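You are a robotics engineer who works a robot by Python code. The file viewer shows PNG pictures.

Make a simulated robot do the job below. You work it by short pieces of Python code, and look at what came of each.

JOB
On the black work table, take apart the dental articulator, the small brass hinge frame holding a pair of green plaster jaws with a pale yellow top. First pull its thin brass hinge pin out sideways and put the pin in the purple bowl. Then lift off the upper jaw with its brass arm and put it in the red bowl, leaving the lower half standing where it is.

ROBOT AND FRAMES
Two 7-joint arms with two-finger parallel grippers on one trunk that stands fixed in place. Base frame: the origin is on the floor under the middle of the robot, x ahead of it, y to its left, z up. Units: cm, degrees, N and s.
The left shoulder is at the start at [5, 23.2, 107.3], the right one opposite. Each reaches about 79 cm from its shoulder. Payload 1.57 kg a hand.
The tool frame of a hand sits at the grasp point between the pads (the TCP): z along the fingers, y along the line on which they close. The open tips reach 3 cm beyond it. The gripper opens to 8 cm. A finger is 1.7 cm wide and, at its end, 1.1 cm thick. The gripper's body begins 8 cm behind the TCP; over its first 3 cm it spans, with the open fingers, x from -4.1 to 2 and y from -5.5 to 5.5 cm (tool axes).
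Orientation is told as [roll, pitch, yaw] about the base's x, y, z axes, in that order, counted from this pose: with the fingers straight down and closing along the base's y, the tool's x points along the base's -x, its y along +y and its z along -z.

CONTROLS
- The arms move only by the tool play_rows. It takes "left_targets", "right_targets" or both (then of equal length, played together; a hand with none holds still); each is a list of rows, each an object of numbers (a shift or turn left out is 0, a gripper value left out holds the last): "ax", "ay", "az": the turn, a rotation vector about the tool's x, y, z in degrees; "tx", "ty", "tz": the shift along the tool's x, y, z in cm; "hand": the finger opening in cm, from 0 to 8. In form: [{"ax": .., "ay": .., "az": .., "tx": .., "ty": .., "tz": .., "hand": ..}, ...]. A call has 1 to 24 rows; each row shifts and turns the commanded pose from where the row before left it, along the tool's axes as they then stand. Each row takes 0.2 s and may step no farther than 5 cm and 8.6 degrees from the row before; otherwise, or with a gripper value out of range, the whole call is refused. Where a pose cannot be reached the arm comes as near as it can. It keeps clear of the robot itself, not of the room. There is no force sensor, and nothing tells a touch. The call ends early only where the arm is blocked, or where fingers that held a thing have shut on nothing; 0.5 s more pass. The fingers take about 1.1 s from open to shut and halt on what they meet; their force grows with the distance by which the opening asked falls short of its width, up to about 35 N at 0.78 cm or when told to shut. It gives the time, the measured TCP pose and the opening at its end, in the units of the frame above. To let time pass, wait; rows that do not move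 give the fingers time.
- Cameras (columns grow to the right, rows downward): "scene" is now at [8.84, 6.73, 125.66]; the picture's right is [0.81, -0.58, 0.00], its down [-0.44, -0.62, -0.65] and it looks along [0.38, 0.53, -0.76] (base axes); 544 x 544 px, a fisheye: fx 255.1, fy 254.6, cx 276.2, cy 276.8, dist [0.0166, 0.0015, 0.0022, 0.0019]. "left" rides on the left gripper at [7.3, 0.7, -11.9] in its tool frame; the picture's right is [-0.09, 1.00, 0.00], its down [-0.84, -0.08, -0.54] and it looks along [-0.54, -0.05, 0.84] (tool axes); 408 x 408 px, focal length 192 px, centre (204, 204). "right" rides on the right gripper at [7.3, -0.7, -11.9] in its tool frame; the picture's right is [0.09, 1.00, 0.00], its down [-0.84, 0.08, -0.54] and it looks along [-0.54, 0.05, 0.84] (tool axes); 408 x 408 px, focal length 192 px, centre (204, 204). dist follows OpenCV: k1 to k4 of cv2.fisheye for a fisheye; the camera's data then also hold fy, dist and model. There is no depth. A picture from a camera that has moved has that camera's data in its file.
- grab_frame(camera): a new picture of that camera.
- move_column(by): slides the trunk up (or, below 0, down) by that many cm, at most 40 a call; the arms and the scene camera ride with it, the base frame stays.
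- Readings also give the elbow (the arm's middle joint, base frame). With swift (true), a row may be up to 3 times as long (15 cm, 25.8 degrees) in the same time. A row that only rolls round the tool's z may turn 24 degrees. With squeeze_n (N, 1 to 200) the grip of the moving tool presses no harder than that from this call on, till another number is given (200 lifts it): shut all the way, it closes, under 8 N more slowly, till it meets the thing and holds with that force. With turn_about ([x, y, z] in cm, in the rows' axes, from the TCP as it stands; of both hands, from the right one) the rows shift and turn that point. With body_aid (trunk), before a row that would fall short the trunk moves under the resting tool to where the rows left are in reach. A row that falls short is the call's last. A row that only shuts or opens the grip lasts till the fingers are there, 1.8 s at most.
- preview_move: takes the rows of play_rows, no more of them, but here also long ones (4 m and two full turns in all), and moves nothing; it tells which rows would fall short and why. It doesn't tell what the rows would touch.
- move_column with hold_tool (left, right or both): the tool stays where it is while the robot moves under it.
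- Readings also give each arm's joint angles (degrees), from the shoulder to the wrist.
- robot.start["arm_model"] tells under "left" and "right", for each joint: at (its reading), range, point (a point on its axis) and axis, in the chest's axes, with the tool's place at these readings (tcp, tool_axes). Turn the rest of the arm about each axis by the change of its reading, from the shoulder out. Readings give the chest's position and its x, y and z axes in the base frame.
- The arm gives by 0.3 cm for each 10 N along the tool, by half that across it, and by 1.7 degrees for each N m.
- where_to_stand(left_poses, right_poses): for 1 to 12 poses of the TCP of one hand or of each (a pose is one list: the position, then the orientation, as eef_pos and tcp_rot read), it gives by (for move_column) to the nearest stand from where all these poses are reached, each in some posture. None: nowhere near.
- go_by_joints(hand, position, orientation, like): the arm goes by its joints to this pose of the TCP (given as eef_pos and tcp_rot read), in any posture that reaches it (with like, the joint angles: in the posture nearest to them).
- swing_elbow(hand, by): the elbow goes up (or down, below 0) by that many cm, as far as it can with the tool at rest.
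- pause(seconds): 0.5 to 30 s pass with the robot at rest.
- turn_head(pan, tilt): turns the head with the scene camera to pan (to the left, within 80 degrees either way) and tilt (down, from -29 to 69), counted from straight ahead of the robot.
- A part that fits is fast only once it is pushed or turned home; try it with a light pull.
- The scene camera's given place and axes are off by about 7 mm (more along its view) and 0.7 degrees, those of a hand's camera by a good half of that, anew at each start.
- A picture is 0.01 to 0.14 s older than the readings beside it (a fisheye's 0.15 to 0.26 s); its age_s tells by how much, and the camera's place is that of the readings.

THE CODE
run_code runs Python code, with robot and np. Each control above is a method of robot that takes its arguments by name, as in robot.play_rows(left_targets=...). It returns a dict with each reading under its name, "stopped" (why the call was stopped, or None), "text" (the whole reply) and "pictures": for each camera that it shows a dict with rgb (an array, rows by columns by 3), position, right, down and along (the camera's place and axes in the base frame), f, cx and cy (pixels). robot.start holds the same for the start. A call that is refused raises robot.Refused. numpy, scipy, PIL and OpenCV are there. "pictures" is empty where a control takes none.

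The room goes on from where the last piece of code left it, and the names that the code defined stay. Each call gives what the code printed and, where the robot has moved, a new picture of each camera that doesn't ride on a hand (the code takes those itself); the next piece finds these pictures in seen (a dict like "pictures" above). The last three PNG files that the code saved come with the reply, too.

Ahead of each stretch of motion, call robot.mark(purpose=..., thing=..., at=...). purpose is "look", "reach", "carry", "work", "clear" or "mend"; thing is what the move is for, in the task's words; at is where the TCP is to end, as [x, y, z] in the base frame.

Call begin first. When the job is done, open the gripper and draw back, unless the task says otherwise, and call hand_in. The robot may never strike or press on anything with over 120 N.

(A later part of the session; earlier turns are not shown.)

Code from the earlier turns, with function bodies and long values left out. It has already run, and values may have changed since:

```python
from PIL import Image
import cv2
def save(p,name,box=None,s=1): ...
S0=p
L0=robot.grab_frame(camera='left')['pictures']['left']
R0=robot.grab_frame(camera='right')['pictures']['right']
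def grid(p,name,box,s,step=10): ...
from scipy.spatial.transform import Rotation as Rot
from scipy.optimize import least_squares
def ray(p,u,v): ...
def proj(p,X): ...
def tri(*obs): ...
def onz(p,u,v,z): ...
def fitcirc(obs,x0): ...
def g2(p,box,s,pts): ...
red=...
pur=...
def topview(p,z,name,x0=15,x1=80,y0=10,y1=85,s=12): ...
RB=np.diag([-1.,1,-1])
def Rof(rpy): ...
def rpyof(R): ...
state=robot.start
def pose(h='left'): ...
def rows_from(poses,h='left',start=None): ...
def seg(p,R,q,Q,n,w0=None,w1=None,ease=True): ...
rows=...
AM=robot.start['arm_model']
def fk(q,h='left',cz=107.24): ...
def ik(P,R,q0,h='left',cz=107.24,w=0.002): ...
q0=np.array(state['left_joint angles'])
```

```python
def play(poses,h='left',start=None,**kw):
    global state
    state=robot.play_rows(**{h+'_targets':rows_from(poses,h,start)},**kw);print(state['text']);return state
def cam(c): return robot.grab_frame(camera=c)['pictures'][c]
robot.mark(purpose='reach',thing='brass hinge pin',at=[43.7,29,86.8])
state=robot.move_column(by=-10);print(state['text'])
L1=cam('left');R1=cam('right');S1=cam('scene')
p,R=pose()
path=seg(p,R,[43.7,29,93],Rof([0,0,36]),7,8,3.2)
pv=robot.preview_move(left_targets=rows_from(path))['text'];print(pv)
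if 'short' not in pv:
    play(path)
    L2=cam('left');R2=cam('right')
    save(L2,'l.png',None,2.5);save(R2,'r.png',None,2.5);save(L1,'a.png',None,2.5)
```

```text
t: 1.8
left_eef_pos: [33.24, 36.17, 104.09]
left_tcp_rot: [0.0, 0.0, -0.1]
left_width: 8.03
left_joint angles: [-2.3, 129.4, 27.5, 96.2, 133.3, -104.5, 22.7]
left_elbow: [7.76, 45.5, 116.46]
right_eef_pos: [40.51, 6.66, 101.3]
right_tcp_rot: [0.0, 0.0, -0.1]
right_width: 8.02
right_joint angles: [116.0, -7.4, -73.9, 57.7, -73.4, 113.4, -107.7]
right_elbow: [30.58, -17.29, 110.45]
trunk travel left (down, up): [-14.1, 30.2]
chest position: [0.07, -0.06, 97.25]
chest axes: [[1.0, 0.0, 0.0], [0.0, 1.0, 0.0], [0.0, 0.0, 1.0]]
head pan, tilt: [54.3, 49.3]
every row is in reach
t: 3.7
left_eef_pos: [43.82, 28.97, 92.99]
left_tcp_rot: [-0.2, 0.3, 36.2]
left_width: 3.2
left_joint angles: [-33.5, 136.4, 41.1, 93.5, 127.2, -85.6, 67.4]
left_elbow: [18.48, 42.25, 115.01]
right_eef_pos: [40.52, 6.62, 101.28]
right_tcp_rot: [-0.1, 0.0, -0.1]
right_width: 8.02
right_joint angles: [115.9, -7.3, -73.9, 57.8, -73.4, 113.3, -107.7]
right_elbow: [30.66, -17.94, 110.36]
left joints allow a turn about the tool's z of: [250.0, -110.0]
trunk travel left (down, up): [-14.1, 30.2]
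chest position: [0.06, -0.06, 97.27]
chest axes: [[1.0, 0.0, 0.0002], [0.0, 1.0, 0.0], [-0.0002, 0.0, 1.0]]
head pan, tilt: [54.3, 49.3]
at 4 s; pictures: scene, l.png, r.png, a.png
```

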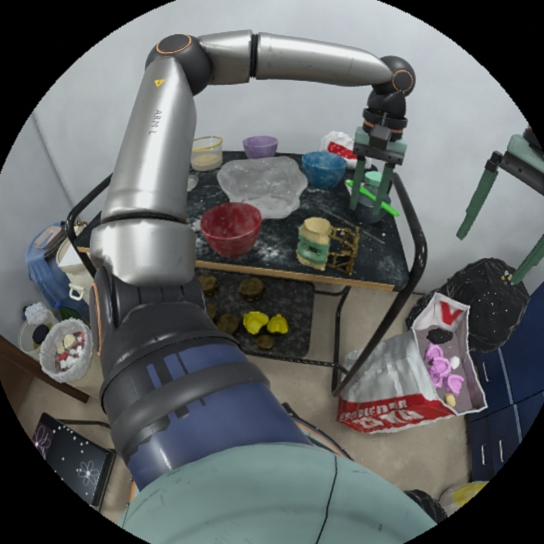

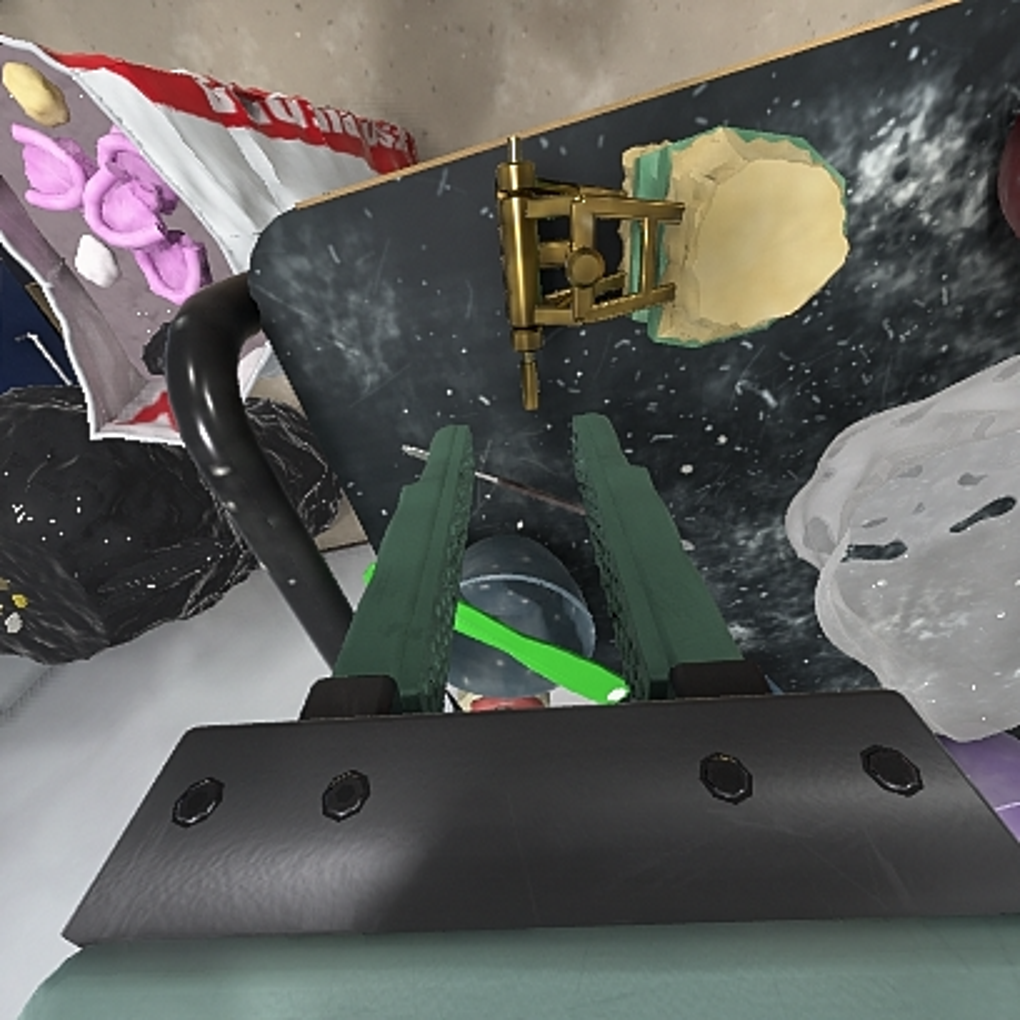

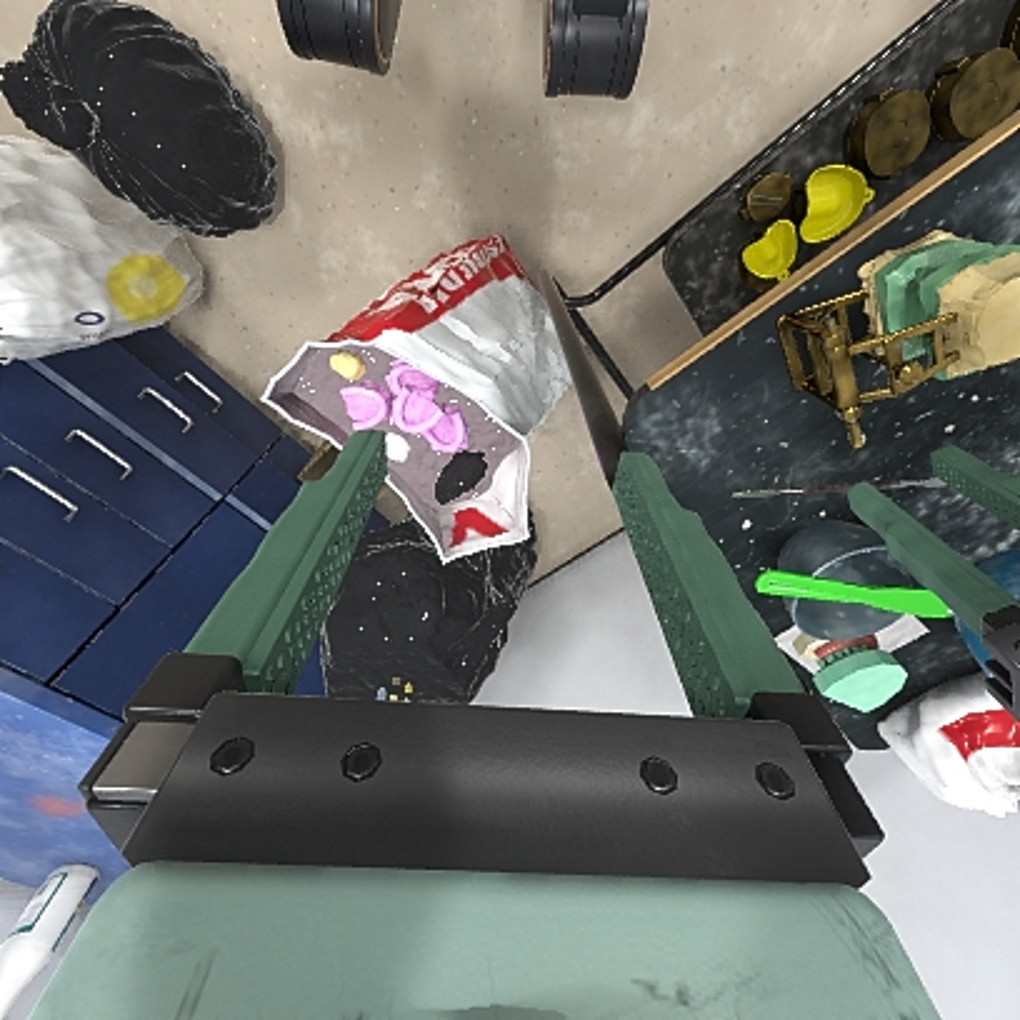

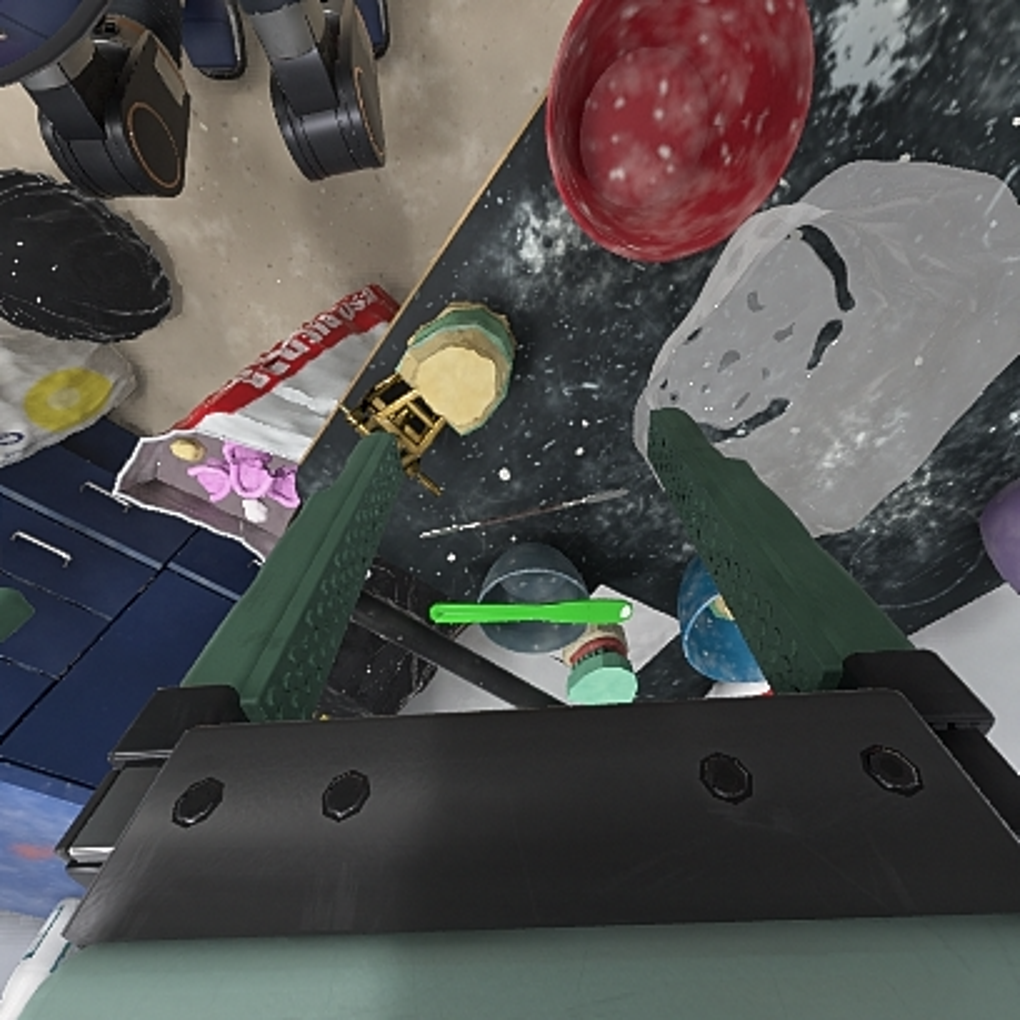

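```python
S2=seen['scene'];st2=state
grid(L2,'l.png',(165,45,345,200),6)
grid(R2,'r.png',(300,85,408,215),8)
grid(L1,'a.png',(128,112,218,205),10)
```

```text
at 4 s; pictures: l.png, r.png, a.png
```

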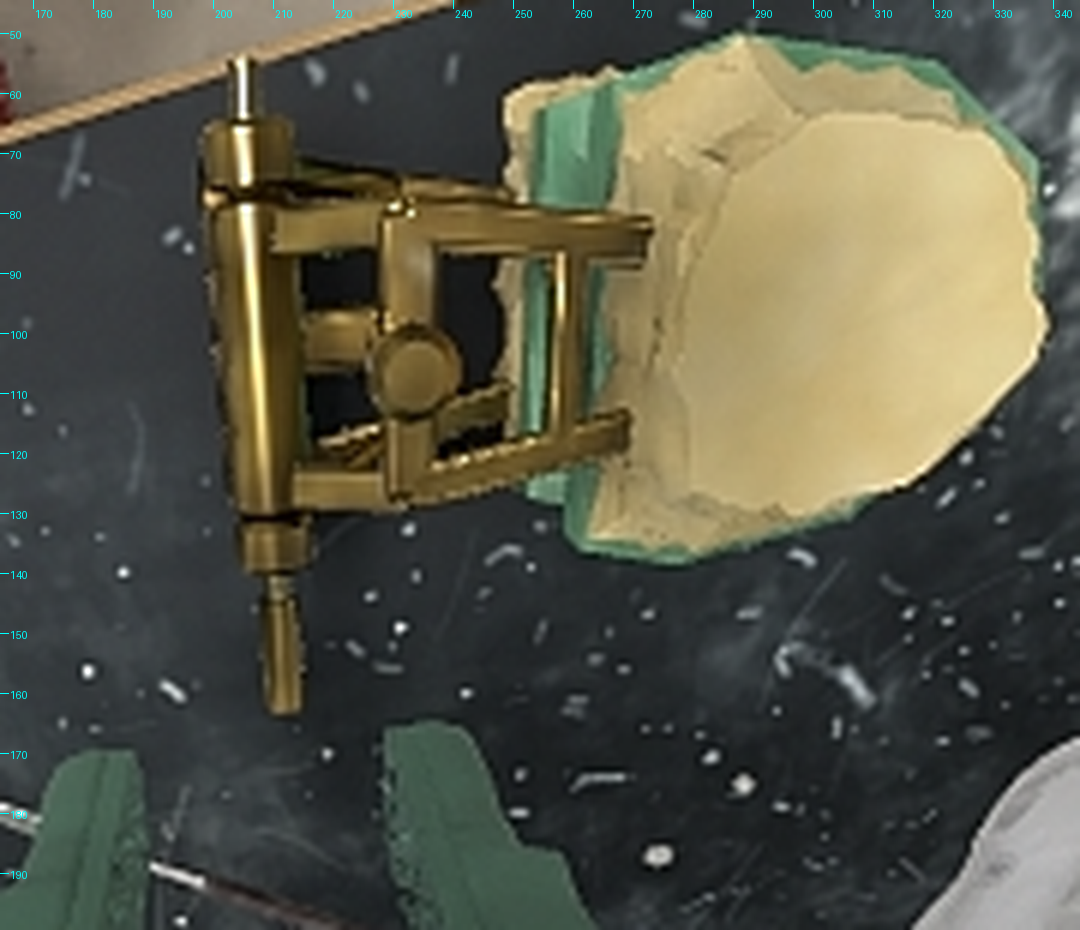

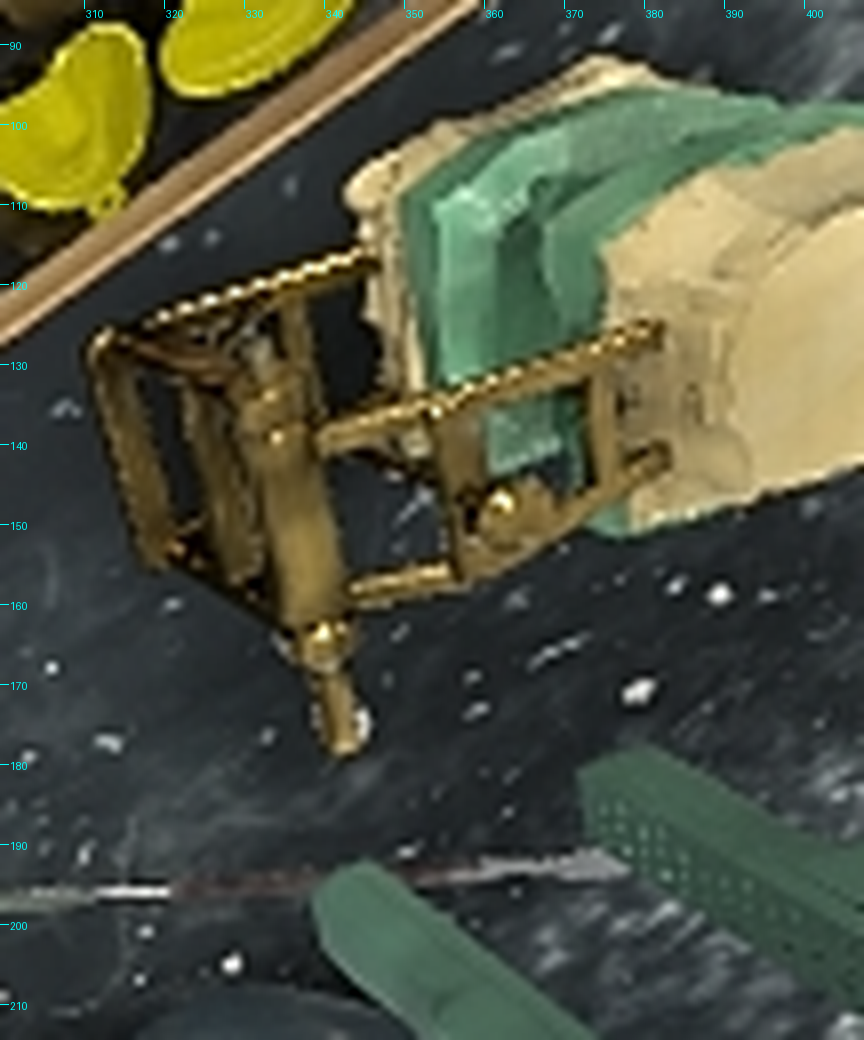

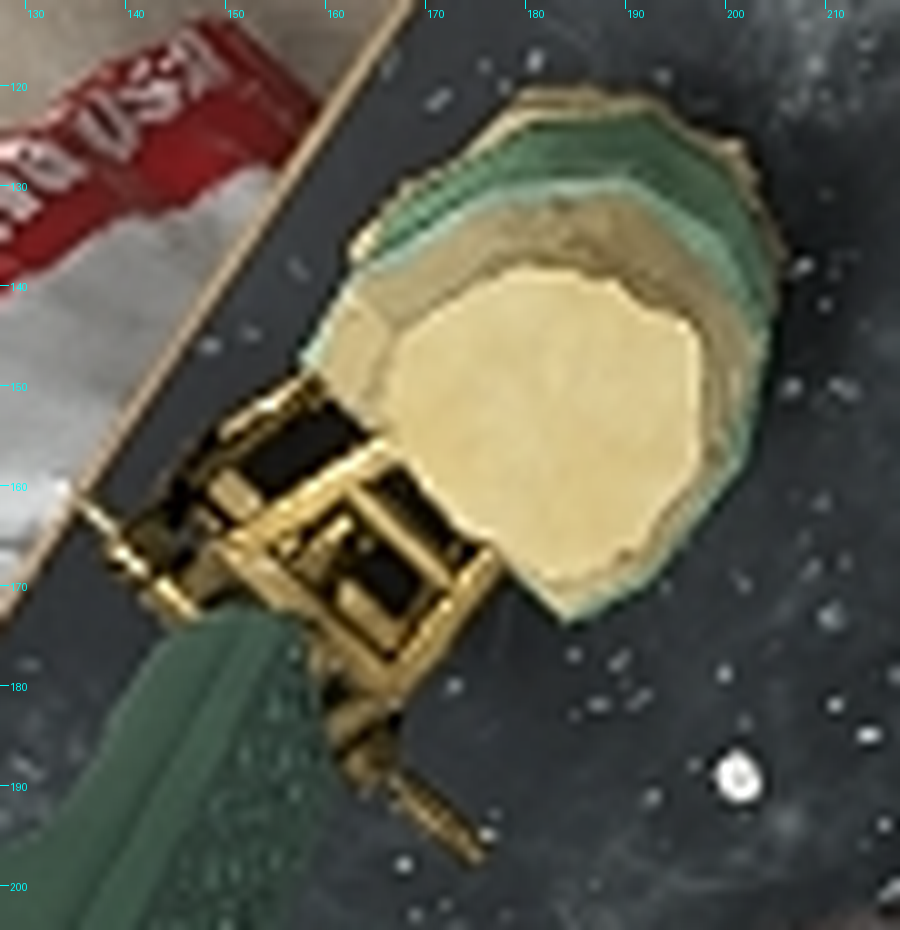

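```python
grid(S2,'a.png',(290,185,400,285),9)
grid(L2,'l.png',(165,125,255,200),12)
grid(L2,'r.png',(180,45,250,115),12)
```

```text
at 4 s; pictures: a.png, l.png, r.png
```

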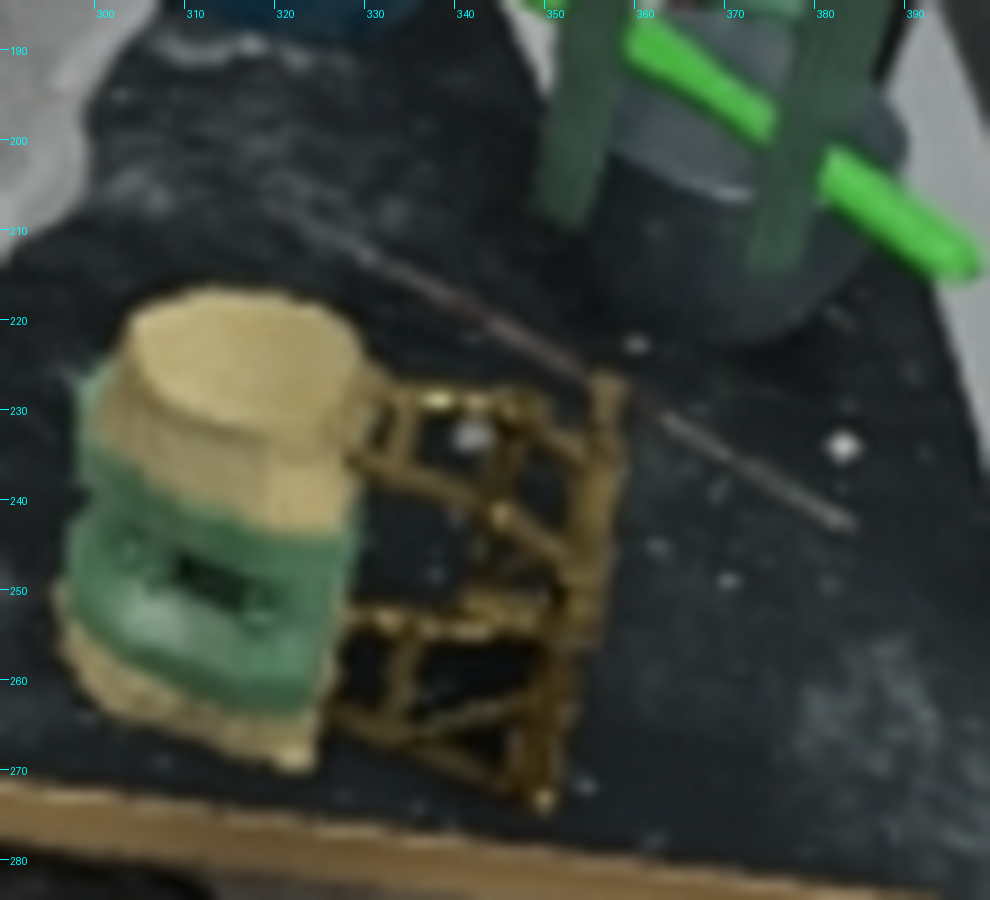

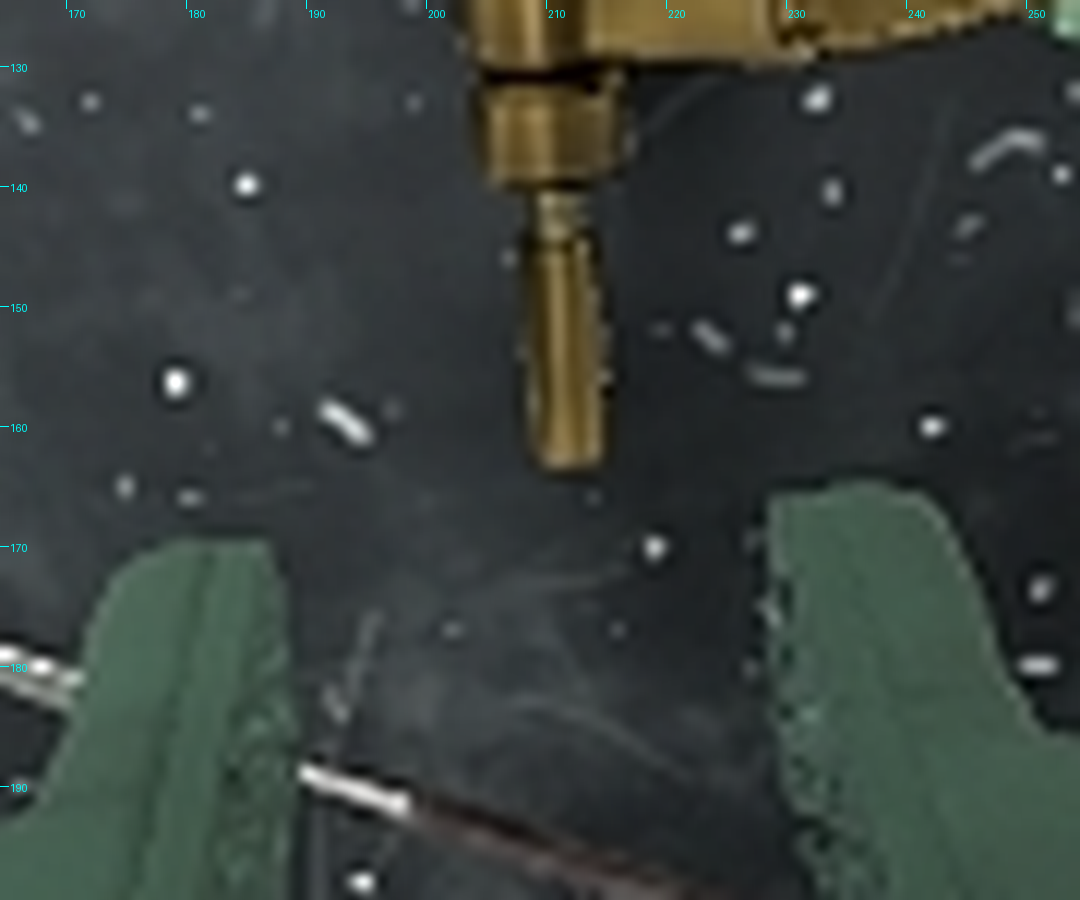

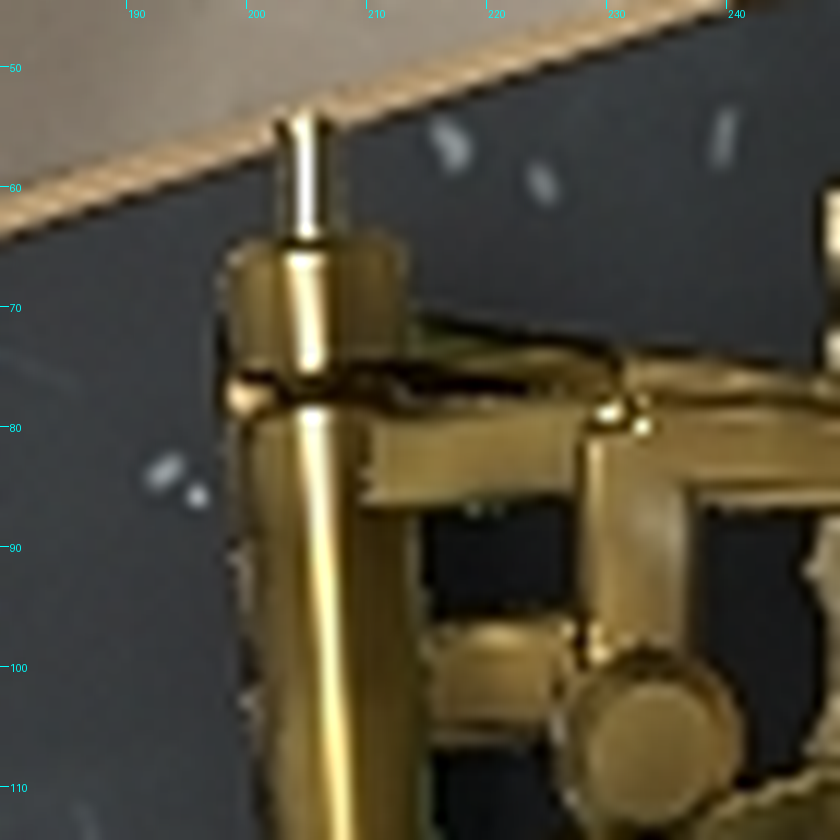

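```python
def projN(p,X):
    d=np.asarray(X,float)-p['position'];c=np.stack([d@p['right'],d@p['down'],d@p['along']],-1)
    n=c[...,:2]/np.maximum(c[...,2:],1e-3)
    if p.get('model')=='fisheye':
        r=np.linalg.norm(n,axis=-1,keepdims=True)+1e-12;th=np.arctan(r);k=p['dist']
        td=th*(1+k[0]*th**2+k[1]*th**4+k[2]*th**6+k[3]*th**8)
        return n/r*td*[p['f'],p['fy']]+[p['cx'],p['cy']]
    return n*p['f']+[p['cx']-.5,p['cy']-.5]
def corr(p,e):
    C=np.stack([p['right'],p['down'],p['along']],1);q=dict(p)
    q['position']=p['position']+C@e[:3];C=C@Rot.from_rotvec(np.radians(e[3:6])).as_matrix()
    q['right'],q['down'],q['along']=C.T;return q
def patch(p,c,h,s=10):
    g=np.arange(-h*s,h*s+1)/s;xs,ys=np.meshgrid(c[0]+g,c[1]+g,indexing='ij')
    uv=projN(p,np.stack([xs,ys,np.full_like(xs,c[2])],-1))
    im=cv2.cvtColor(p['rgb'],cv2.COLOR_RGB2GRAY).astype('f')
    return cv2.GaussianBlur(cv2.remap(im,uv[...,0].astype('f'),uv[...,1].astype('f'),cv2.INTER_CUBIC),(0,0),1.3)
def tracks(views,ref,zt,search=2.0,thr=.8):
    out=[]
    for x in np.arange(14,62,2.5):
        for y in np.arange(18,80,2.5):
            if x+y*0.97<63: continue
            c=np.array([x,y,zt]);uv=projN(views[ref],c)
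            if not(12<uv[0]<396 and 12<uv[1]<270):continue
            T=patch(views[ref],c,1.5)
            if np.median(T)>110 or T.std()<5:continue
            rg=views[ref]['rgb'][int(uv[1])-10:int(uv[1])+11,int(uv[0])-10:int(uv[0])+11].astype(int)
            if ((rg.max(2)-rg.min(2))>22).mean()>.02:continue
            ob={ref:uv}
            for k,p in views.items():
                if k==ref:continue
                r=cv2.matchTemplate(patch(p,c,1.5+search),T,cv2.TM_CCOEFF_NORMED)
                i,j=np.unravel_index(r.argmax(),r.shape)
                if r[i,j]<thr or min(i,j)==0 or max(i,j)==r.shape[0]-1:continue
                # need a peaked match
                H=np.array([[r[i+1,j]+r[i-1,j]-2*r[i,j],(r[i+1,j+1]+r[i-1,j-1]-r[i+1,j-1]-r[i-1,j+1])/4],[0,r[i,j+1]+r[i,j-1]-2*r[i,j]]]);H[1,0]=H[0,1]
                if np.linalg.eigvalsh(H).max()>-0.025:continue
                d=-np.linalg.solve(H,[(r[i+1,j]-r[i-1,j])/2,(r[i,j+1]-r[i,j-1])/2])
                ob[k]=projN(p,c+[(i+d[0])/10-search,(j+d[1])/10-search,0])
            if len(ob)>=2:out.append((c,ob))
    return out
V=dict(L0=L0,L1=L1,L2=L2,R0=R0,R1=R1,R2=R2,S0=S0,S1=S1,S2=S2)
TR=tracks(V,'L1',79)+tracks(V,'L2',79)
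print(len(TR),{k:sum(k in o for c,o in TR) for k in V})
p2,Q2=np.array(st2['left_eef_pos']),Rof(st2['left_tcp_rot'])
def BA(V,TR):
    keys=list(V);nk=len(keys)
    idx={k:np.array([i for i,(c,o) in enumerate(TR) if k in o],int) for k in keys}
    uv={k:np.array([o[k] for c,o in TR if k in o]).reshape(-1,2) for k in keys}
    def unpack(x):
        E={c:x[6*i:6*i+6] for i,c in enumerate('LRS')}
        W={k:corr(V[k],E[k[0]]+x[20+6*i:26+6*i]) for i,k in enumerate(keys)}
        return E,W
    def f(x):
        E,W=unpack(x);P=np.c_[x[20+6*nk:].reshape(-1,2),np.full(len(TR),x[18])]
        r=[((projN(W[k],P[idx[k]])-uv[k])/.35).ravel() for k in keys]
        r=np.concatenate(r);r=np.sign(r)*np.sqrt(4*np.log1p(r*r/4))
        pr=[E['L']/[.25,.25,.35,.25,.25,.25],E['R']/[.25,.25,.35,.25,.25,.25],E['S']/[.45,.45,.7,.45,.45,.45],(x[20:20+6*nk].reshape(-1,6)/[.07,.07,.07,.08,.08,.08]).ravel()]
        Lc=corr(L2,E['L'])
        ft=(projN(Lc,[p2+Q2@[x[19],-1.6,3],p2+Q2@[x[19],1.6,3]])-[[187.2,169.3],[228.6,165.6]]).ravel()/.7
        fs=(projN(W['S2'],[p2+Q2@[0,2.1,2.9],p2+Q2@[0,-2.1,2.9]])-[[351.7,209],[375.3,213.5]]).ravel()/1.
        return np.concatenate([r,*pr,ft,fs,[(x[19]-.6)/.25]])
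    x0=np.r_[np.zeros(18),79,.6,np.zeros(6*nk),np.array([c[:2] for c,o in TR]).ravel()]
    s=least_squares(f,x0,max_nfev=40);E,W=unpack(s.x)
    print('E',E,'zt',s.x[18],'tipx',s.x[19],'med',np.median(abs(s.fun)),s.fun[-9:]);return E,W,s.x[18]
E,W,zt=BA(V,TR)
def T(**o): return tri(*[(W[k],*v) for k,v in o.items()])
A=T(L0=(180.6,175.2),L1=(175.6,197.2),L2=(211.8,163),R0=(312.2,157),R2=(342.6,177.5),S0=(347.5,261.5),S2=(357,226.5));print('end',A)
B=T(L0=(150.5,144.6),L1=(135,161.3),L2=(204.8,54.3),R0=(300.8,115.5),R2=(331.3,126));print('tip',B)
C=T(L1=(166.6,189.7),L2=(210.8,144.3),R2=(340.7,169.5));print('knob start',C)
d=A[0]-B[0];print(np.linalg.norm(d),np.degrees(np.arctan2(d[1],d[0])),d)
```

```text
133 {'L0': 98, 'L1': 107, 'L2': 67, 'R0': 77, 'R1': 59, 'R2': 53, 'S0': 13, 'S1': 10, 'S2': 5}
E {'L': array([-0.47,  0.33,  0.77, -0.08, -0.05, -0.17]), 'R': array([ 0.2 , -0.1 , -0.58, -0.15,  0.35, -0.01]), 'S': array([-0.53, -0.12,  0.19,  0.06, -0.17, -0.13])} zt 80.27908009788126 tipx 0.7133837441782449 med 0.20156636412917012 [ 1.12 -0.24 -1.74  0.23  0.92 -0.94 -0.79 -0.32  0.45]
end (array([43.97, 29.55, 85.76]), [array([ 0.3, -0.4]), array([-0.3,  0.5]), array([ 0.1, -0.2]), array([ 0.2, -0. ]), array([0.2, 0.6]), array([-0. ,  0.2]), array([0.1, 0.3])])
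tip (array([36.69, 24.3 , 85.63]), [array([-0.3, -0.4]), array([0.7, 0.2]), array([ 0.1, -1.3]), array([-0.5, -0. ]), array([0.3, 0.8])])
knob start (array([42.39, 28.38, 85.84]), [array([0.5, 1.1]), array([-0.4, -0.5]), array([ 0.2, -1.1])])
8.971803975451909 35.770925006556126 [7.28 5.24 0.13]
at 4 s; pictures: none, as the robot has not moved
```

```python
from PIL import ImageDraw
def over(p,name,box,s,lines):
    im=grid(p,name,box,s);d=ImageDraw.Draw(im)
    for ln in lines:
        uv=(projN(p,ln)-box[:2]+.5)*s;d.line([tuple(x) for x in uv],fill='red')
    im.save(name)
def fing(p,Q,w):
    out=[]
    for sg in(1,-1):
        c=[[.85,sg*w/2],[.85,sg*(w/2+1.1)],[-.85,sg*(w/2+1.1)],[-.85,sg*w/2],[.85,sg*w/2]]
        out.append([p+Q@[*a,3] for a in c])
        for a in c[:4]:out.append([p+Q@[*a,3],p+Q@[*a,-2]])
    return out
over(W['R2'],'r.png',(310,115,408,235),8,fing(p2,Q2,3.2)+[[A[0],B[0]]])
over(W['L2'],'l.png',(140,140,290,290),6,fing(p2,Q2,3.2)+[[A[0],B[0]]])
over(W['L0'],'a.png',(110,140,310,260),5,fing(np.array(robot.start['left_eef_pos']),Rof(robot.start['left_tcp_rot']),8.03)+[[A[0],B[0]]])
```

```text
at 4 s; pictures: r.png, l.png, a.png
```

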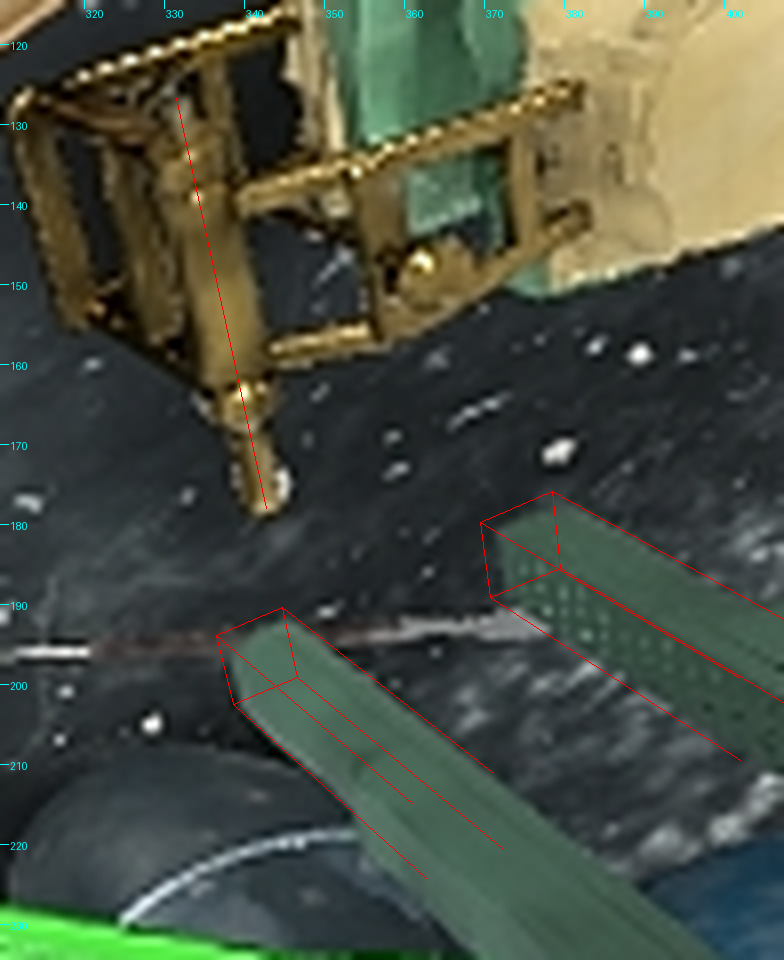

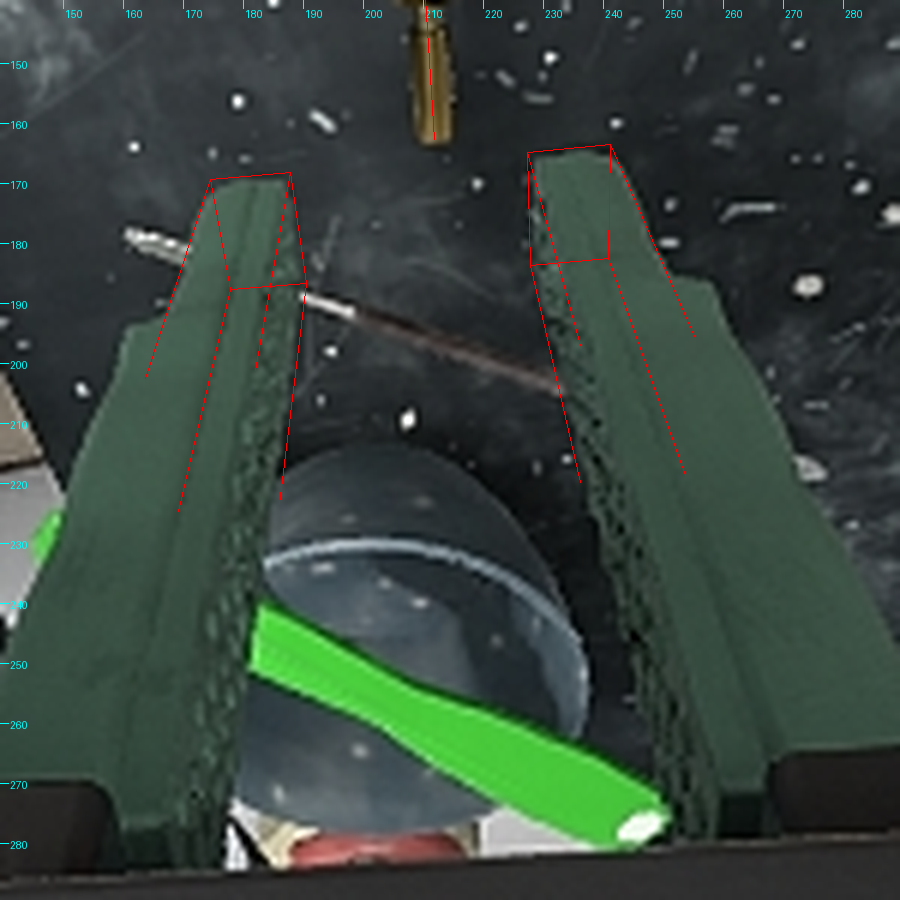

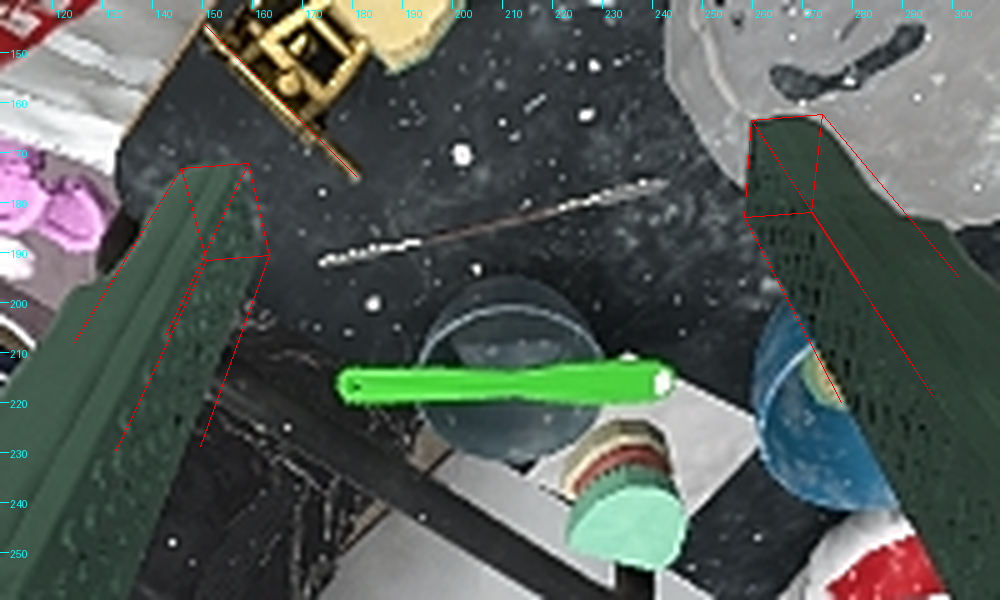

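```python
mp={id(L0):W['L0'],id(S0):W['S0']}
print('red',fitcirc([(mp[id(p)],u,v) for p,u,v in red],[25,45,86,7]))
print('purple',fitcirc([(mp[id(p)],u,v) for p,u,v in pur],[54,80,86,5]))
grey=g2(W['L0'],(110,140),5,[(420,365),(460,320),(510,306),(570,325),(600,365),(560,448),(510,460),(440,430)])+g2(W['L2'],(140,140),6,[(270,562),(380,543),(480,570),(550,630),(582,700)])
print('grey',fitcirc(grey,[57,36,85,5]))
u=np.array([np.cos(np.radians(35.8)),np.sin(np.radians(35.8)),0]);n=np.array([-u[1],u[0],0])
G=A[0]-u*0.9;G[2]=87.5;RG=Rof([0,0,35.8]);print(G)
robot.mark(purpose='reach',thing='brass hinge pin',at=list(G))
p,R=pose();play(seg(p,R,G,RG,4,3.2,2.2))
def cc(c): return corr(cam(c),E[c[0].upper()])
L3=cc('left');R3=cc('right');p,R=pose()
over(L3,'l.png',(140,40,300,260),4.5,fing(p,R,state['left_width'])+[[A[0],B[0]]])
over(R3,'r.png',(300,95,408,215),8,fing(p,R,state['left_width'])+[[A[0],B[0]]])
print(R.T@(A[0]-p),R.T@(B[0]-p))
```

```text
red (array([24.08, 44.15, 87.23,  5.94]), np.float64(0.2529354508514148))
purple (array([53.41, 79.57, 86.73,  6.07]), np.float64(0.31958264604569564))
grey (array([56.21, 35.59, 86.  ,  4.77]), np.float64(0.21868889082416487))
[43.24 29.02 87.5 ]
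t: 5.1
left_eef_pos: [43.09, 29.19, 87.18]
left_tcp_rot: [0.0, -0.4, 35.7]
left_width: 2.11
left_joint angles: [-36.6, 134.0, 37.8, 100.8, 122.3, -77.2, 70.2]
left_elbow: [18.89, 43.56, 113.69]
right_eef_pos: [40.52, 6.63, 101.27]
right_tcp_rot: [-0.1, 0.0, -0.1]
right_width: 8.02
right_joint angles: [115.9, -7.3, -73.9, 57.8, -73.4, 113.3, -107.7]
right_elbow: [30.66, -17.94, 110.36]
left joints allow a turn about the tool's z of: [250.0, -110.0]
trunk travel left (down, up): [-14.1, 30.2]
chest position: [0.07, -0.06, 97.27]
chest axes: [[1.0, 0.0, 0.0], [0.0, 1.0, 0.0], [0.0, 0.0, 1.0]]
head pan, tilt: [54.3, 49.3]
[-0.91 -0.22  1.42] [ 8.06 -0.23  1.49]
at 5 s; pictures: scene, l.png, r.png
```

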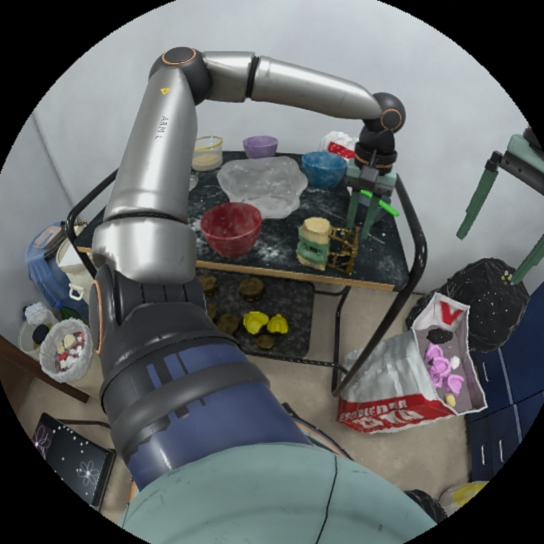

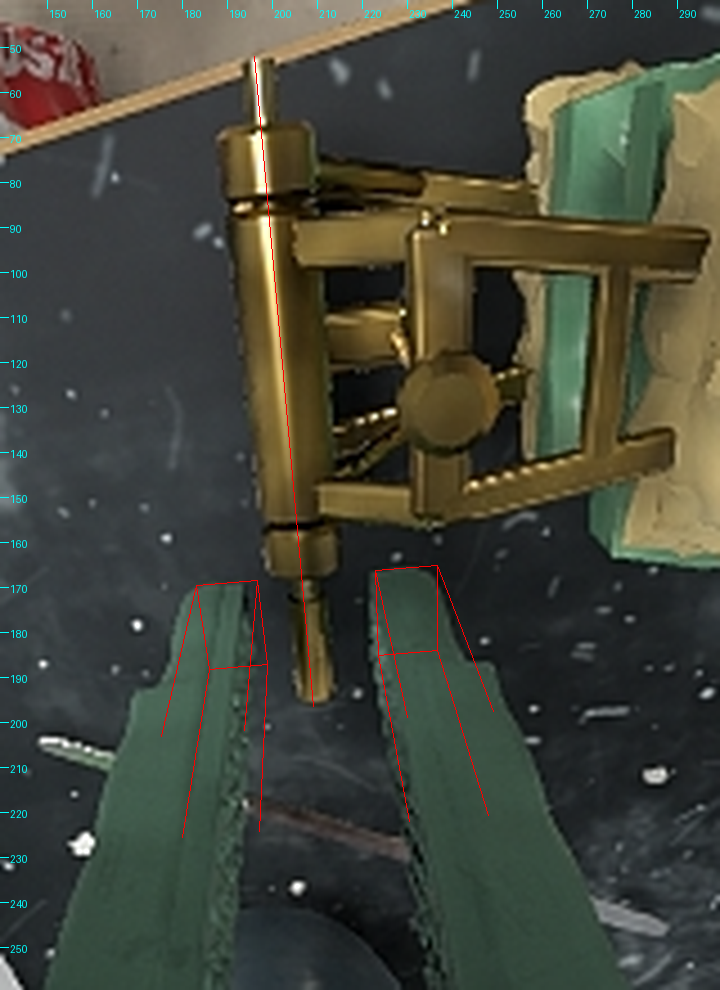

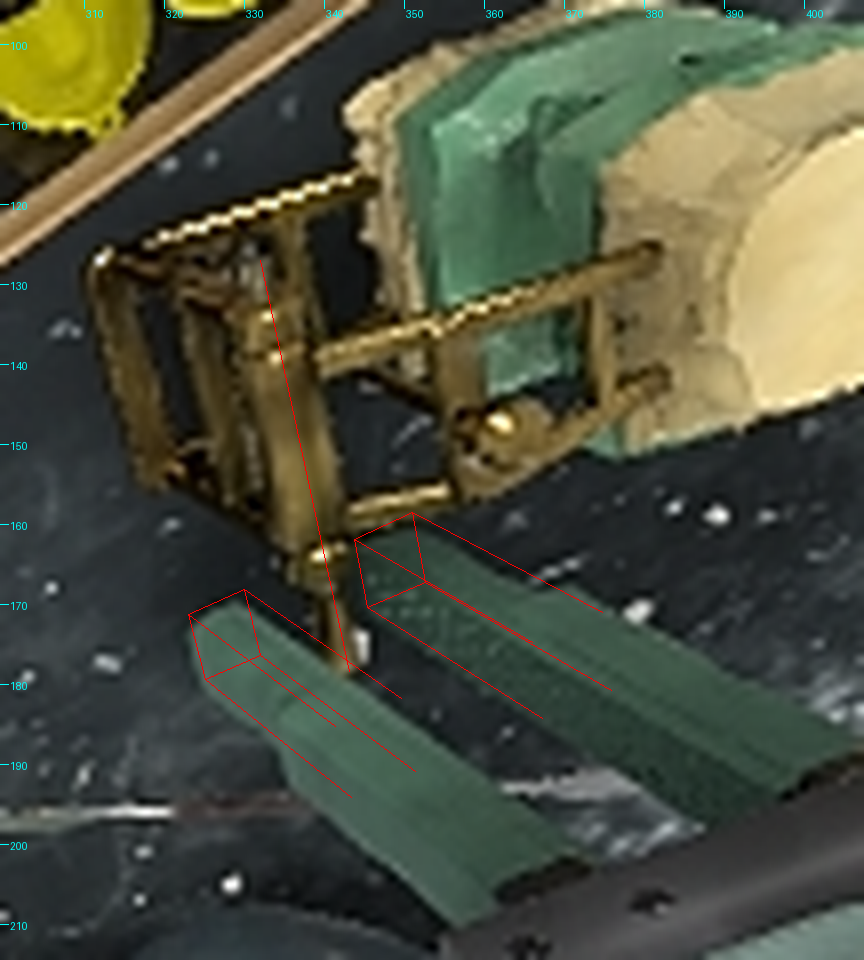

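```python
state=robot.play_rows(left_targets=[dict(ty=-0.05,hand=1.4),dict(hand=0)],squeeze_n=25);print(state['text'])
L4=cc('left');R4=cc('right')
if state['left_width']>0.2:
    robot.mark(purpose='work',thing='brass hinge pin',at=list(G+u*7.4))
    state=robot.play_rows(left_targets=[dict(tx=-.2),dict(tx=-.3),dict(tx=-.35),dict(tx=-.35)]);print(state['text'])
L5=cc('left');R5=cc('right')
def pair(a,b,name,box,s,lines=()):
    ims=[]
    for p in(a,b):
        over(p,'/tmp/_t.jpg',box,s,lines);ims.append(np.array(Image.open('/tmp/_t.jpg')))
    Image.fromarray(np.hstack(ims)).save(name)
pair(L4,L5,'l.png',(160,20,408,230),3,[[A[0],B[0]]])
pair(R4,R5,'r.png',(300,85,408,215),6,[[A[0],B[0]]])
```

```text
t: 6.6
left_eef_pos: [43.22, 29.1, 87.22]
left_tcp_rot: [0.3, -0.2, 35.7]
left_width: 0.53
left_joint angles: [-36.7, 134.4, 37.9, 100.4, 122.5, -77.5, 70.2]
left_elbow: [18.92, 43.29, 113.48]
right_eef_pos: [40.53, 6.63, 101.27]
right_tcp_rot: [0.0, 0.0, -0.1]
right_width: 8.02
right_joint angles: [115.9, -7.3, -73.9, 57.8, -73.4, 113.3, -107.7]
right_elbow: [30.66, -17.94, 110.36]
left joints allow a turn about the tool's z of: [250.0, -110.0]
trunk travel left (down, up): [-14.1, 30.2]
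chest position: [0.07, -0.06, 97.27]
chest axes: [[1.0, 0.0, 0.0], [0.0, 1.0, 0.0], [0.0, 0.0, 1.0]]
head pan, tilt: [54.3, 49.3]
t: 7.7
left_eef_pos: [44.24, 29.72, 87.36]
left_tcp_rot: [0.3, -0.1, 35.8]
left_width: 0.53
left_joint angles: [-37.9, 134.9, 37.9, 97.5, 122.8, -77.9, 68.2]
left_elbow: [19.76, 43.16, 113.47]
right_eef_pos: [40.52, 6.63, 101.27]
right_tcp_rot: [-0.1, 0.0, -0.1]
right_width: 8.02
right_joint angles: [115.9, -7.3, -73.9, 57.8, -73.4, 113.3, -107.7]
right_elbow: [30.66, -17.94, 110.36]
left joints allow a turn about the tool's z of: [240.0, -110.0]
trunk travel left (down, up): [-14.1, 30.2]
chest position: [0.07, -0.06, 97.27]
chest axes: [[1.0, 0.0, 0.0], [0.0, 1.0, 0.0001], [0.0, -0.0001, 1.0]]
head pan, tilt: [54.3, 49.3]
at 8 s; pictures: scene, l.png, r.png
```

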